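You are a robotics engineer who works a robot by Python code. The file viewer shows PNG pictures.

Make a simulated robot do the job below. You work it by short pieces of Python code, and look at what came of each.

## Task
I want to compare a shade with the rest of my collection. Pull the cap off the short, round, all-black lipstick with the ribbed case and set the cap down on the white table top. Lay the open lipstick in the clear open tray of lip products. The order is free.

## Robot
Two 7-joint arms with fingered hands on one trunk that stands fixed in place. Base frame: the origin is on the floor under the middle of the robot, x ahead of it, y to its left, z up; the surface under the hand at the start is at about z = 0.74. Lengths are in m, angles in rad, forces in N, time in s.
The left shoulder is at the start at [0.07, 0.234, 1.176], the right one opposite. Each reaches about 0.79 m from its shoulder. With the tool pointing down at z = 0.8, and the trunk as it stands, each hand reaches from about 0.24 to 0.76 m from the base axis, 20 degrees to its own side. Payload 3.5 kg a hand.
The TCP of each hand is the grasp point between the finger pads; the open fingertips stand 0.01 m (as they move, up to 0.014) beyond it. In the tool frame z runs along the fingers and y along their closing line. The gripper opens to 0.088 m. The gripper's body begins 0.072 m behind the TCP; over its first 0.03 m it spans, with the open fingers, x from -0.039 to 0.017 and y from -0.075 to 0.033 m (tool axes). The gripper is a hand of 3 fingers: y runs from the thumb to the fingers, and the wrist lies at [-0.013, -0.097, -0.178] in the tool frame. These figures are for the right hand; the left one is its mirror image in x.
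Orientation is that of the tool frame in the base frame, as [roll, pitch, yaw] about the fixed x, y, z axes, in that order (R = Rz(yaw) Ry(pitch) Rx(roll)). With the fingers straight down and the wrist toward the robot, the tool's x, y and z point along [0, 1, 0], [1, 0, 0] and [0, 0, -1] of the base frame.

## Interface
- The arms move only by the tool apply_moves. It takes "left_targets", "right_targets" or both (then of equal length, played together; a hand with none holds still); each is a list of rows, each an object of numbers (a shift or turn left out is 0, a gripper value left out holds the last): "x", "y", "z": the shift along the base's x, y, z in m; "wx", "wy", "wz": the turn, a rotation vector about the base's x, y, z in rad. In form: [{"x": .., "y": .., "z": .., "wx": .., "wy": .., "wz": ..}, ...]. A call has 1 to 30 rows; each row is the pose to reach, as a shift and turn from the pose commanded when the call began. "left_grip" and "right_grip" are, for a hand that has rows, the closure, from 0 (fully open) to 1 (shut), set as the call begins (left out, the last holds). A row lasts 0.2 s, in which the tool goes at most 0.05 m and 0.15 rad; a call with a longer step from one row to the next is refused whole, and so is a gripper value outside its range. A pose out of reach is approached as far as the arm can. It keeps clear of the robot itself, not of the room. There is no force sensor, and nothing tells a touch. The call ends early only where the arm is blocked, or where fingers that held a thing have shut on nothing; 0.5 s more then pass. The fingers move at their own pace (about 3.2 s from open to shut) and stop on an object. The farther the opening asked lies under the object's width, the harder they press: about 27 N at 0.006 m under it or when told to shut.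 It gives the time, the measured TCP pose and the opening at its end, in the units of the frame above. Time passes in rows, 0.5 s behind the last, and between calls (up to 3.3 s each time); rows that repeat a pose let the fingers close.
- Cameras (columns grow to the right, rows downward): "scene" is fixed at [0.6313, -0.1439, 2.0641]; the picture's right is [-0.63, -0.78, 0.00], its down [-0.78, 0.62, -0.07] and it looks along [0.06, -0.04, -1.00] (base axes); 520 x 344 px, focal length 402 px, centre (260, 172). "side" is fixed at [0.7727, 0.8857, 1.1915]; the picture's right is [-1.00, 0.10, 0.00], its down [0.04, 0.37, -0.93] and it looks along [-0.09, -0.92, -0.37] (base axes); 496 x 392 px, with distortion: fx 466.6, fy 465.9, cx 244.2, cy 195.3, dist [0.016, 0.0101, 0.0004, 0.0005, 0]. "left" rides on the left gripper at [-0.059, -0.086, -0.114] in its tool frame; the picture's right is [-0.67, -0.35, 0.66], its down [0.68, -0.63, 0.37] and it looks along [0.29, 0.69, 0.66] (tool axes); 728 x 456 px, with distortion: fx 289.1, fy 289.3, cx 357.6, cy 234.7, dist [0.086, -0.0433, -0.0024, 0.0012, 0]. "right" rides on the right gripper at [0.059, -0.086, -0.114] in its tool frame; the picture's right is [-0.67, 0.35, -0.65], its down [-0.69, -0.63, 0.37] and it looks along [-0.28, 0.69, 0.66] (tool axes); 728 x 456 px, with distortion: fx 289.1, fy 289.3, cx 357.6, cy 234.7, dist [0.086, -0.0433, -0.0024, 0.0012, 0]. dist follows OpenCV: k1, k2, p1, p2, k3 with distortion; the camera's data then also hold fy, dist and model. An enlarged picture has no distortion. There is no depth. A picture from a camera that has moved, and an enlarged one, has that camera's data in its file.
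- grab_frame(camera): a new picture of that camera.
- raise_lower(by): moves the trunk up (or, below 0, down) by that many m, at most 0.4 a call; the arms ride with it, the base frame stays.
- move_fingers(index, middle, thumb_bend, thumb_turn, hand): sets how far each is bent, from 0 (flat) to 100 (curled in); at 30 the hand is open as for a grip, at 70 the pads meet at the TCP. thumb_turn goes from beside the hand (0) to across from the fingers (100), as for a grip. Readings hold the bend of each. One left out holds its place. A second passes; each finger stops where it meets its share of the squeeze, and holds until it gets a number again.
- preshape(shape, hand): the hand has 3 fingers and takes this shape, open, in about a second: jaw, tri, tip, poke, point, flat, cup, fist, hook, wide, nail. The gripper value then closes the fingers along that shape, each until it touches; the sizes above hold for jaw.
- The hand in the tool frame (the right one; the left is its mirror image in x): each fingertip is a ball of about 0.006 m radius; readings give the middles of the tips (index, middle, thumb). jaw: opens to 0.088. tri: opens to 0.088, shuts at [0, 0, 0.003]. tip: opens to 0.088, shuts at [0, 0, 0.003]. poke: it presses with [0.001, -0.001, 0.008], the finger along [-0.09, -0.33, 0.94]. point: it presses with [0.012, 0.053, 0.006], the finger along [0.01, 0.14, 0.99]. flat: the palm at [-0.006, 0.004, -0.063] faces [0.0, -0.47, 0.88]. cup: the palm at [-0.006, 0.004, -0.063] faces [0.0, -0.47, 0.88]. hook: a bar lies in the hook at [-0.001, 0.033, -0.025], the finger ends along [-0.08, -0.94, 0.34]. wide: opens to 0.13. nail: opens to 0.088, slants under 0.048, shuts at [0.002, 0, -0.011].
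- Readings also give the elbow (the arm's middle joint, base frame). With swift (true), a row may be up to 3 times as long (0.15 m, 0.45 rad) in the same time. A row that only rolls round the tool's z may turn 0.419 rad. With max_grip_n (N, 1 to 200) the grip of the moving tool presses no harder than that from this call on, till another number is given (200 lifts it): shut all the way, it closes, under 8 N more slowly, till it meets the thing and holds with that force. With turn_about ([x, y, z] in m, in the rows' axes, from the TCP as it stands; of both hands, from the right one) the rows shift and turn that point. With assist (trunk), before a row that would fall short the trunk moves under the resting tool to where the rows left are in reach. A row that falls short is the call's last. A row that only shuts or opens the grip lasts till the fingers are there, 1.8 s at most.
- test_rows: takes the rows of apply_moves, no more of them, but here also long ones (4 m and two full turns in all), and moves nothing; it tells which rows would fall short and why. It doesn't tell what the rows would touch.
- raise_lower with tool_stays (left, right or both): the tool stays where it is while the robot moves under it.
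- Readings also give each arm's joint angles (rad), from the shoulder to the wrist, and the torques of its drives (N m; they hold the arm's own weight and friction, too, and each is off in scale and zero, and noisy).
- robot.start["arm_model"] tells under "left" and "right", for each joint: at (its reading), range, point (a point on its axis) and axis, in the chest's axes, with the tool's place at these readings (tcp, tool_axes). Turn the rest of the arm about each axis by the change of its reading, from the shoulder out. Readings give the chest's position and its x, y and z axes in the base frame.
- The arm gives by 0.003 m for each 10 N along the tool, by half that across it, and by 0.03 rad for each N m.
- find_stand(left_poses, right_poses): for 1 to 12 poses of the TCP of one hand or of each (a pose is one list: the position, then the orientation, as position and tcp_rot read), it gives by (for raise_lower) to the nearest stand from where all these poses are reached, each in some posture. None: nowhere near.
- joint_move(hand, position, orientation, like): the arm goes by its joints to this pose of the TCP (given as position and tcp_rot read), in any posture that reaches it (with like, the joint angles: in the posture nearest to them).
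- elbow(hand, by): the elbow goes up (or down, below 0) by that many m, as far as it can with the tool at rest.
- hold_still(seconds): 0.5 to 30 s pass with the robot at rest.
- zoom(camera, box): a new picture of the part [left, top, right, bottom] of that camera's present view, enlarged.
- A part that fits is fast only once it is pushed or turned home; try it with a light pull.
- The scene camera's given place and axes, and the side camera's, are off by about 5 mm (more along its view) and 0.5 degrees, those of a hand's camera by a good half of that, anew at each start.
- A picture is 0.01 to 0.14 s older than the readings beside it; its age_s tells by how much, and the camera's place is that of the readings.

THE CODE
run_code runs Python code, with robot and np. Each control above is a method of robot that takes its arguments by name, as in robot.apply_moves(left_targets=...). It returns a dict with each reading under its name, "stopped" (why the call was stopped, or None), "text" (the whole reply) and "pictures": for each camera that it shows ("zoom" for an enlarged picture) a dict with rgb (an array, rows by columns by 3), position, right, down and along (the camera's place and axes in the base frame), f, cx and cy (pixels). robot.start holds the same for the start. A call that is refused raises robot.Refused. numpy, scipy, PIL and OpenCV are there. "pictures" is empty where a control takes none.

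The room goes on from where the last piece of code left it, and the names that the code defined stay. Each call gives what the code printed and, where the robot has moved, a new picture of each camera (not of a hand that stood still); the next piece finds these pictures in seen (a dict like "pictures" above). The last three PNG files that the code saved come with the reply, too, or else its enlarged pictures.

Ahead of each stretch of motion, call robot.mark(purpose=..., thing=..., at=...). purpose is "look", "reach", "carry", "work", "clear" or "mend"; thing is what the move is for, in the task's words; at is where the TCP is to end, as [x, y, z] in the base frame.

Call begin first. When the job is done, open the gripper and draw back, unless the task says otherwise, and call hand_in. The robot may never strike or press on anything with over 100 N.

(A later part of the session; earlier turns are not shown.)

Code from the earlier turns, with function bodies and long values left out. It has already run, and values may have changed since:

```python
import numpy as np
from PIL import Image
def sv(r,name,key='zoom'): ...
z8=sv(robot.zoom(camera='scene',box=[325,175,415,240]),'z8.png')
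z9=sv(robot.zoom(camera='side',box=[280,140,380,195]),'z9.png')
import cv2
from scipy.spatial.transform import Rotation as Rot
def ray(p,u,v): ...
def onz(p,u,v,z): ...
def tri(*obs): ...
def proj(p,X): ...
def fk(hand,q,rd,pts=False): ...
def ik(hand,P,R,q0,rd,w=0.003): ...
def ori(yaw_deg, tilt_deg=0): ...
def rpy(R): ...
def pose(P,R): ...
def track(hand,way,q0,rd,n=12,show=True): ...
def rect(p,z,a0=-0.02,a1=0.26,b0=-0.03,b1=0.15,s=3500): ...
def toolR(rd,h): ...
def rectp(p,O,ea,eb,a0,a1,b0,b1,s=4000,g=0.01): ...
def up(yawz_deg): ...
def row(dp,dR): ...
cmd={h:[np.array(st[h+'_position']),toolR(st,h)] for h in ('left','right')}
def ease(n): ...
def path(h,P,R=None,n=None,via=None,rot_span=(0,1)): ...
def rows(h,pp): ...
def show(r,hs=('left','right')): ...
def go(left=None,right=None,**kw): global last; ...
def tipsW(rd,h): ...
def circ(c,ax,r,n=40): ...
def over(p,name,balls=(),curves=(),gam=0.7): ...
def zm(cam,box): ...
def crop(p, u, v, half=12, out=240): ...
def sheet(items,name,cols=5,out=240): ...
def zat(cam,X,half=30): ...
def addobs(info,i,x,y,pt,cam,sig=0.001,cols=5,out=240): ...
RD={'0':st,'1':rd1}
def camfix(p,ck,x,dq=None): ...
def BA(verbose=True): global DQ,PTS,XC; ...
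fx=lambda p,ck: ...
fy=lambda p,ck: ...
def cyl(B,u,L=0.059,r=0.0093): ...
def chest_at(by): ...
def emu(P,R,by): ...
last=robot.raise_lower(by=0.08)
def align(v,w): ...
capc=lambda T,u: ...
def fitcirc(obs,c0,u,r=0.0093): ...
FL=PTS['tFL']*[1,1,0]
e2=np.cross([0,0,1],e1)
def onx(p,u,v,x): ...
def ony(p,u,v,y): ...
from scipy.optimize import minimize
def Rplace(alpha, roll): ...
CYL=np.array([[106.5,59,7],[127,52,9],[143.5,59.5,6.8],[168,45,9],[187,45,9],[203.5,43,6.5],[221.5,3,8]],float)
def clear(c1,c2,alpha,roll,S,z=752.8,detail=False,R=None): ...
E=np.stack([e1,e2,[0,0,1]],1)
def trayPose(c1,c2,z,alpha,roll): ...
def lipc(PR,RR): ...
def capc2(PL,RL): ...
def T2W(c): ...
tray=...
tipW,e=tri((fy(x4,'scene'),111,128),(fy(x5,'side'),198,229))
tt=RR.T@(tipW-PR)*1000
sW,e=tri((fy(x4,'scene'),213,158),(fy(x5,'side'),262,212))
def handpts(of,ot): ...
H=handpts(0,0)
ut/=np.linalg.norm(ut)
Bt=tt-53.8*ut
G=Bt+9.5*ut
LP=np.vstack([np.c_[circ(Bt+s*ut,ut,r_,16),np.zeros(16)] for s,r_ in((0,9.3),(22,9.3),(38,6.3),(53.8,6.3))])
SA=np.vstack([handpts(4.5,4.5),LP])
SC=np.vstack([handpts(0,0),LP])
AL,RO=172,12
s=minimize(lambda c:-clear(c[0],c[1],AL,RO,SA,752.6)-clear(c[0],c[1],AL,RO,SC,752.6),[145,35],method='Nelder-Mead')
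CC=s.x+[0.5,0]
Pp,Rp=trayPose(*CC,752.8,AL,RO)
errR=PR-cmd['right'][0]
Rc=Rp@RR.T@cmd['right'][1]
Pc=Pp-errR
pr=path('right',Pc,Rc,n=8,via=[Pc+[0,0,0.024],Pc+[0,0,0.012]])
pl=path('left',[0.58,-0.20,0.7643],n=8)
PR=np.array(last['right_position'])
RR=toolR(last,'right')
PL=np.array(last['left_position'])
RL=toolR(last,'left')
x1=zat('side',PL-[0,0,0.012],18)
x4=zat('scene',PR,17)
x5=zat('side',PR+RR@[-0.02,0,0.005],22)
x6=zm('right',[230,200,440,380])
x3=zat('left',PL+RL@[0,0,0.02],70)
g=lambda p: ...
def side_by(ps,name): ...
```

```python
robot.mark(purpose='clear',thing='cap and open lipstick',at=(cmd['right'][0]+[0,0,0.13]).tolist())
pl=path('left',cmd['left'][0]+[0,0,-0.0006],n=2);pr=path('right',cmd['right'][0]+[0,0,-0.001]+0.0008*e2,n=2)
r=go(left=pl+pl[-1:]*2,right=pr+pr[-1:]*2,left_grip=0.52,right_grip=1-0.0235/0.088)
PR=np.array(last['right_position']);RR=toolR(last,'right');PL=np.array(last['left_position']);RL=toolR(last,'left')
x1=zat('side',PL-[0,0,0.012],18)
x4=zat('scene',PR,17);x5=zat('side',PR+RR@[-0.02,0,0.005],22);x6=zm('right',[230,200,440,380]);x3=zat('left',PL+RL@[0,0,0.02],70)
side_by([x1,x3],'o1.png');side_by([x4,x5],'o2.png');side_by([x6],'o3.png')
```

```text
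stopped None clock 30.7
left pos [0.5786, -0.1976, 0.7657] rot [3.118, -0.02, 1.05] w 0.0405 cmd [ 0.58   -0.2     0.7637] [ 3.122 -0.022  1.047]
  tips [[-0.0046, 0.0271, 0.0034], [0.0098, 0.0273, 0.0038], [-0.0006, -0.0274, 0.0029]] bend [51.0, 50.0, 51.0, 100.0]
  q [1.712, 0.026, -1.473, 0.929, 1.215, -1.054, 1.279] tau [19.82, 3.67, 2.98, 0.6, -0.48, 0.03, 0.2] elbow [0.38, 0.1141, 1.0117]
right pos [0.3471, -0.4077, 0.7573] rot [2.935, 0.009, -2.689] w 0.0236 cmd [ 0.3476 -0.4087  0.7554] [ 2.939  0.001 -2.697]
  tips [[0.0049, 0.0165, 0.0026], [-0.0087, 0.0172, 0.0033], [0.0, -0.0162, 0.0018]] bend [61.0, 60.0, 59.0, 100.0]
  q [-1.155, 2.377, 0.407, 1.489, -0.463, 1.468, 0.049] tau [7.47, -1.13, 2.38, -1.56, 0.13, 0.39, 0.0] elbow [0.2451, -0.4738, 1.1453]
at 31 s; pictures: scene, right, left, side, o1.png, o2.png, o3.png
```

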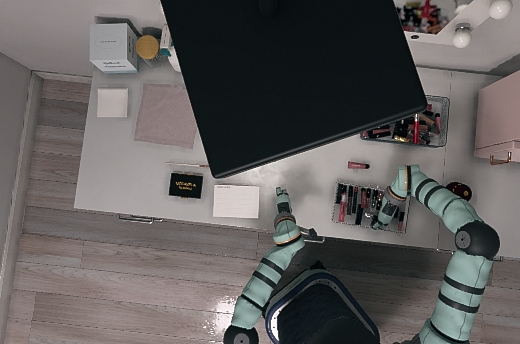

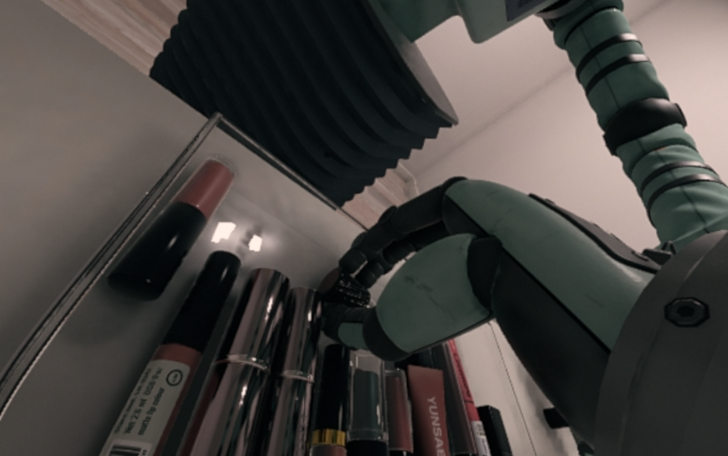

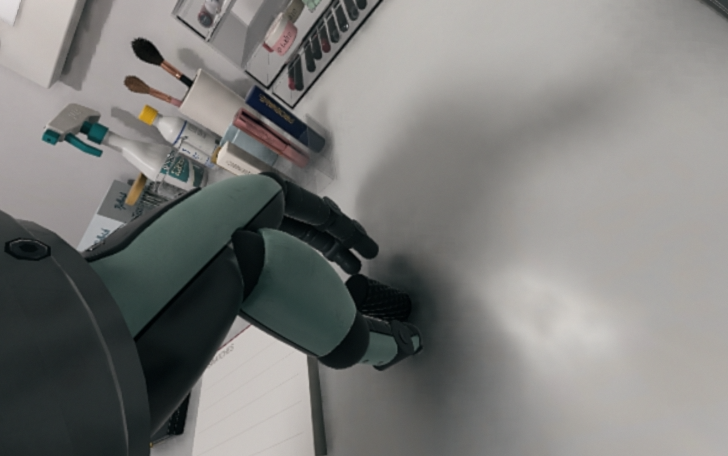

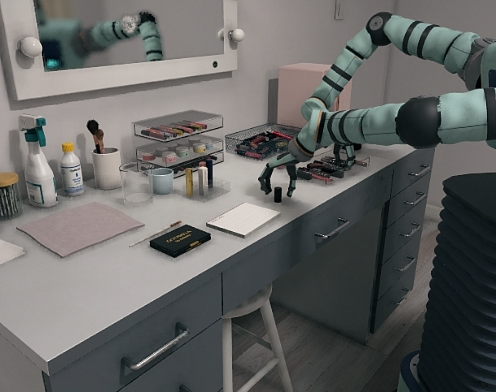

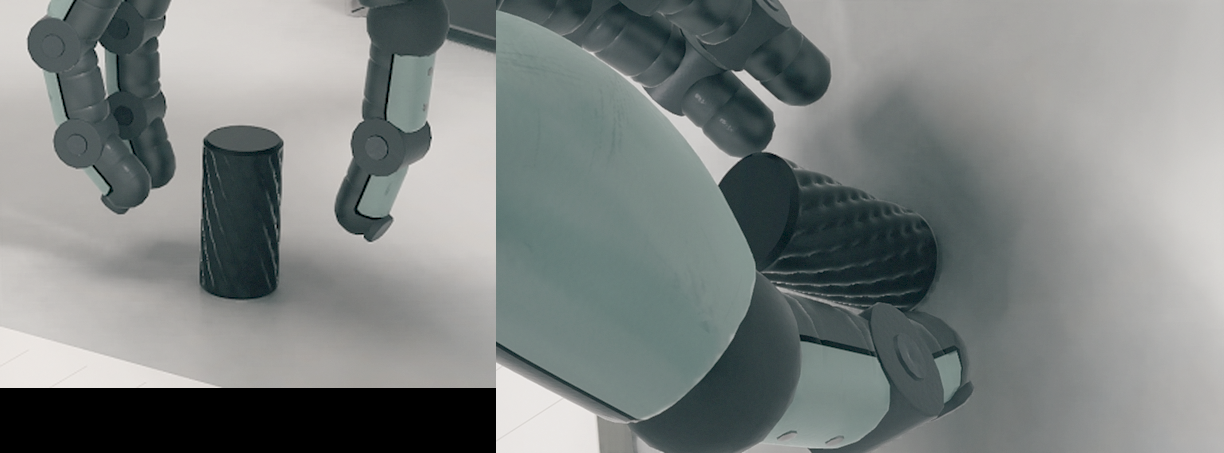

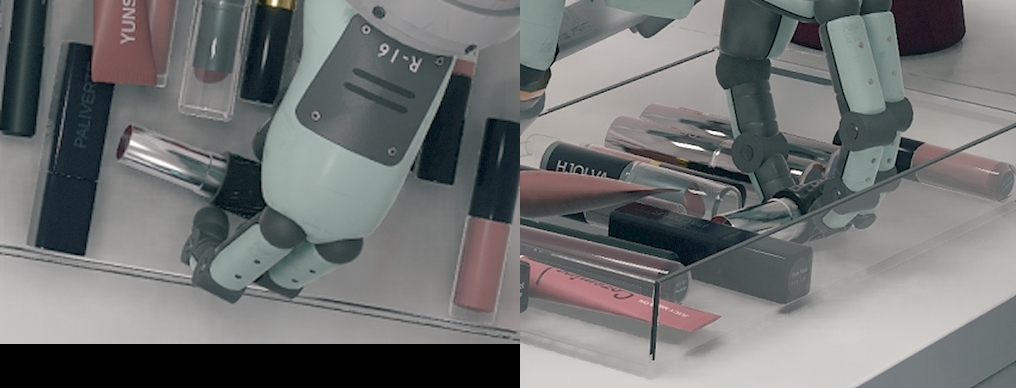

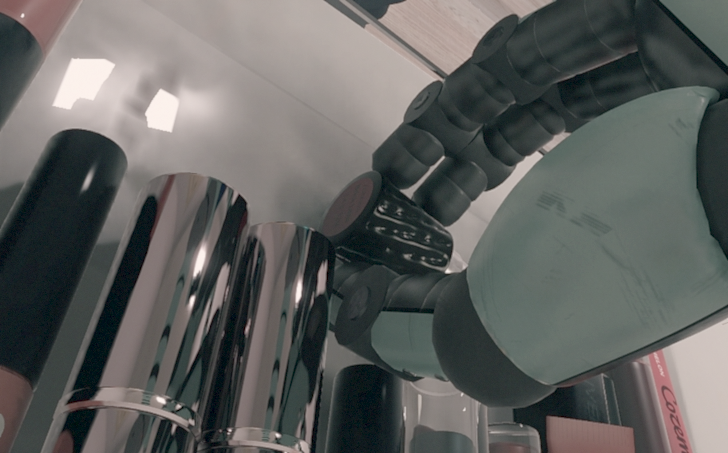

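```python
robot.mark(purpose='clear',thing='cap and open lipstick',at=[0.36,-0.40,0.93])
r=go(left=path('left',cmd['left'][0]+[0,0,0.05],n=5),right=path('right',cmd['right'][0]+[0,0,0.05]+0.002*e2,n=5))
if not r['stopped']:
    pl=path('left',[0.53,-0.06,0.96],n=8);pr=path('right',[0.36,-0.40,0.93],n=8)
    x4=zm('side',[300,130,380,190]);side_by([x4],'o1.png')
    print(robot.test_rows(left_targets=rows('left',pl),right_targets=rows('right',pr))['text'])
```

```text
stopped None clock 32.2
left pos [0.579, -0.199, 0.8155] rot [3.118, -0.02, 1.05] w 0.0405 cmd [ 0.58   -0.2     0.8137] [ 3.122 -0.022  1.047]
  tips [[-0.0046, 0.0271, 0.0034], [0.0098, 0.0273, 0.0038], [-0.0006, -0.0274, 0.0029]] bend [51.0, 50.0, 51.0, 100.0]
  q [1.799, 0.089, -1.44, 1.025, 1.312, -1.145, 1.307] tau [20.17, 4.85, 3.43, 0.47, -0.46, -0.1, 0.09] elbow [0.3865, 0.1237, 1.0439]
right pos [0.3469, -0.4093, 0.8056] rot [2.935, 0.009, -2.689] w 0.024 cmd [ 0.3489 -0.4101  0.8054] [ 2.939  0.001 -2.697]
  tips [[0.0049, 0.0165, 0.0026], [-0.0084, 0.0179, 0.0037], [-0.0003, -0.0188, 0.0014]] bend [59.0, 59.0, 59.0, 100.0]
  q [-0.897, 2.271, 0.312, 1.576, -0.6, 1.553, 0.152] tau [6.67, 2.83, 3.46, -2.14, 0.36, 0.52, -0.02] elbow [0.2151, -0.4813, 1.1681]
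every row is in reach
left fingertips at the last pose, as now bent (base frame): [[0.55, -0.076, 0.959], [0.558, -0.063, 0.959], [0.505, -0.045, 0.958]]
right fingertips at the last pose, as now bent (base frame): [[0.347, -0.386, 0.931], [0.359, -0.379, 0.932], [0.367, -0.415, 0.925]]
at 32 s; pictures: scene, right, left, side, o1.png
```

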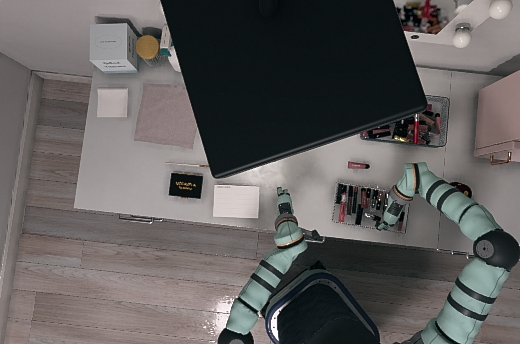

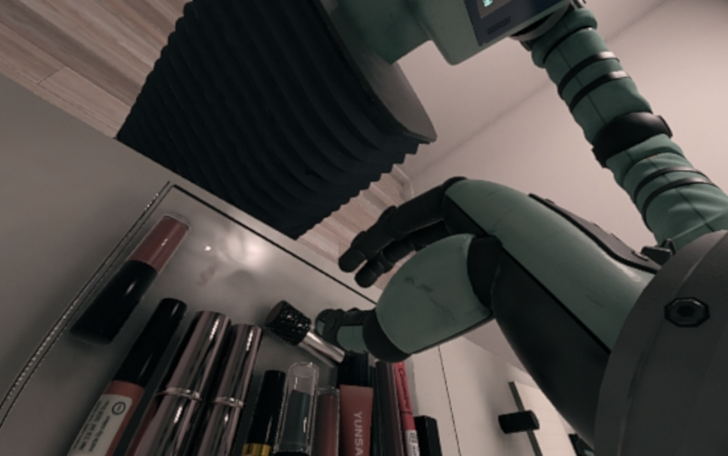

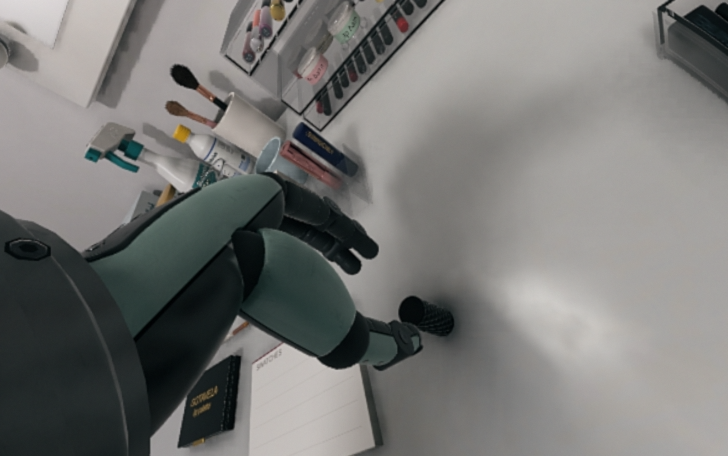

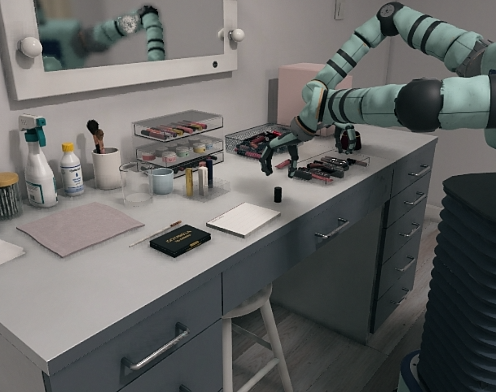

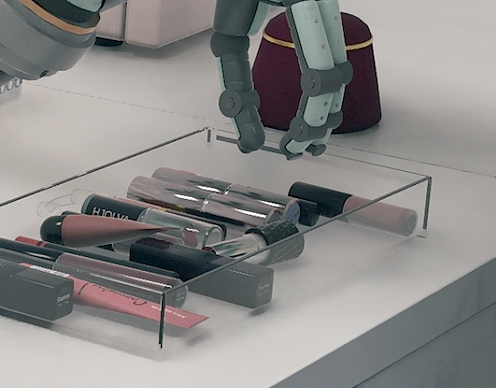

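```python
r=go(left=pl,right=pr,left_grip=0,right_grip=0)
f8=zm('scene',[325,175,415,240]);f9=zm('side',[280,140,380,195])
side_by([z8,f8],'o1.png');side_by([z9,f9],'o2.png')
side_by([zm('side',[255,150,365,215]),zat('right',np.array([0.36,-0.395,0.75]),60)],'o3.png')
```

```text
stopped None clock 34.8
left pos [0.5291, -0.058, 0.9626] rot [3.118, -0.02, 1.05] w 0.0804 cmd [ 0.53 -0.06  0.96] [ 3.122 -0.022  1.047]
  tips [[-0.0054, 0.0483, 0.0031], [0.0087, 0.0505, 0.0031], [-0.0003, -0.0496, 0.0012]] bend [31.0, 30.0, 36.0, 97.0]
  q [1.963, 0.7, -1.346, 1.791, 1.6, -1.415, 1.515] tau [17.7, 4.23, 4.19, -0.58, -0.54, -0.01, 0.12] elbow [0.3969, 0.2835, 1.1484]
right pos [0.3595, -0.3989, 0.9304] rot [2.935, 0.011, -2.69] w 0.0805 cmd [ 0.36 -0.4   0.93] [ 2.939  0.001 -2.697]
  tips [[0.0045, 0.0489, 0.0023], [-0.0092, 0.0505, 0.0043], [-0.0006, -0.0504, 0.0007]] bend [32.0, 30.0, 34.0, 98.0]
  q [-0.176, 2.096, 0.058, 1.663, -0.909, 1.897, 0.394] tau [6.04, 8.92, 4.56, -1.74, 0.43, 0.5, 0.05] elbow [0.1531, -0.5013, 1.1882]
at 36 s; pictures: scene, right, left, side, o1.png, o2.png, o3.png
```

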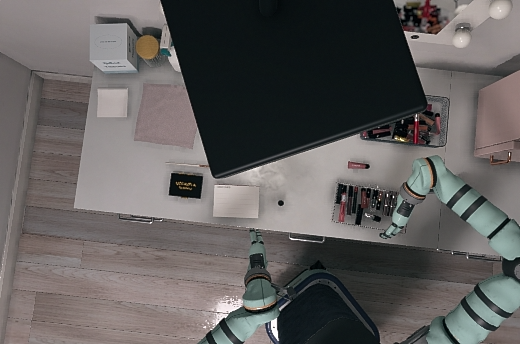

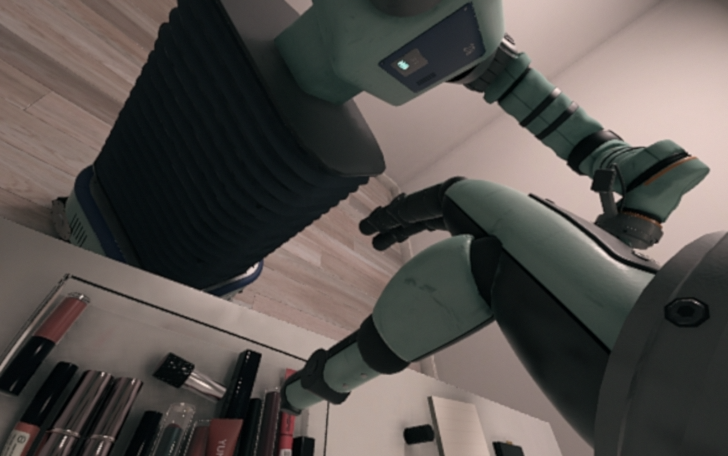

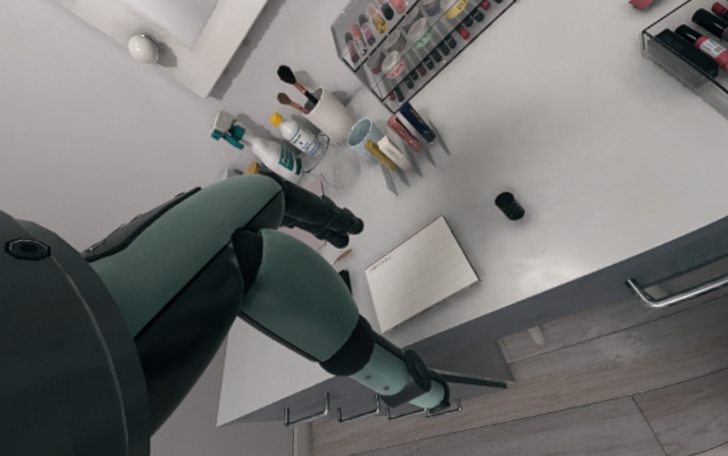

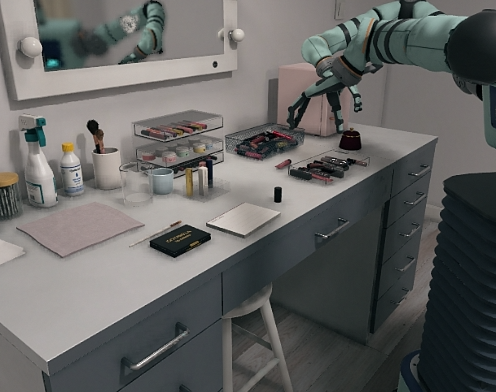

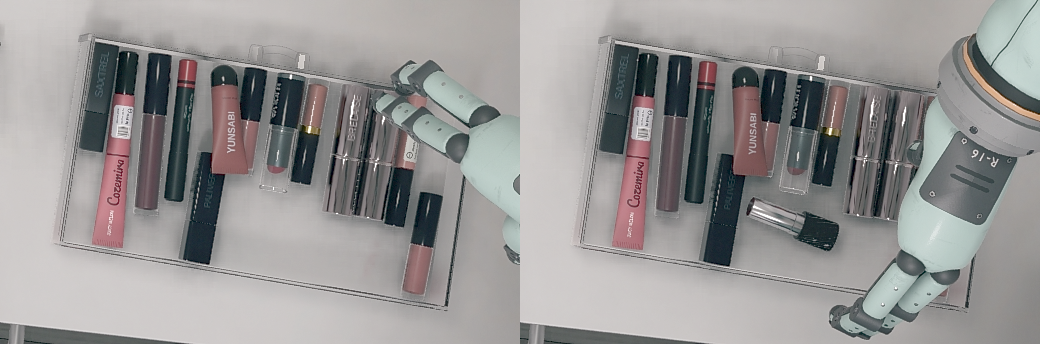

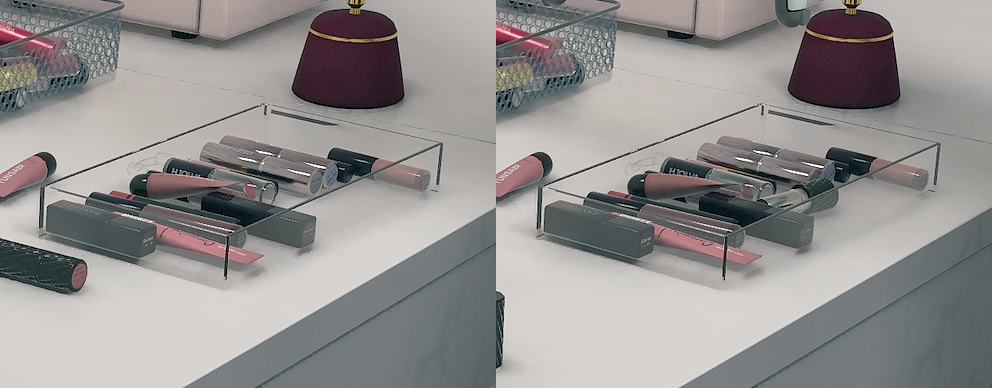

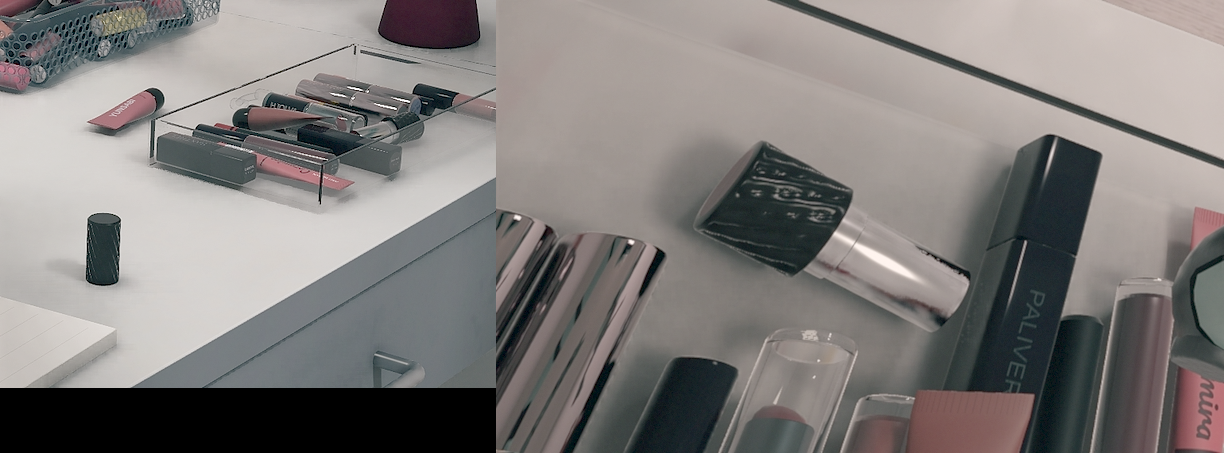

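Request:
hand_in()

```text
Handed in.
```

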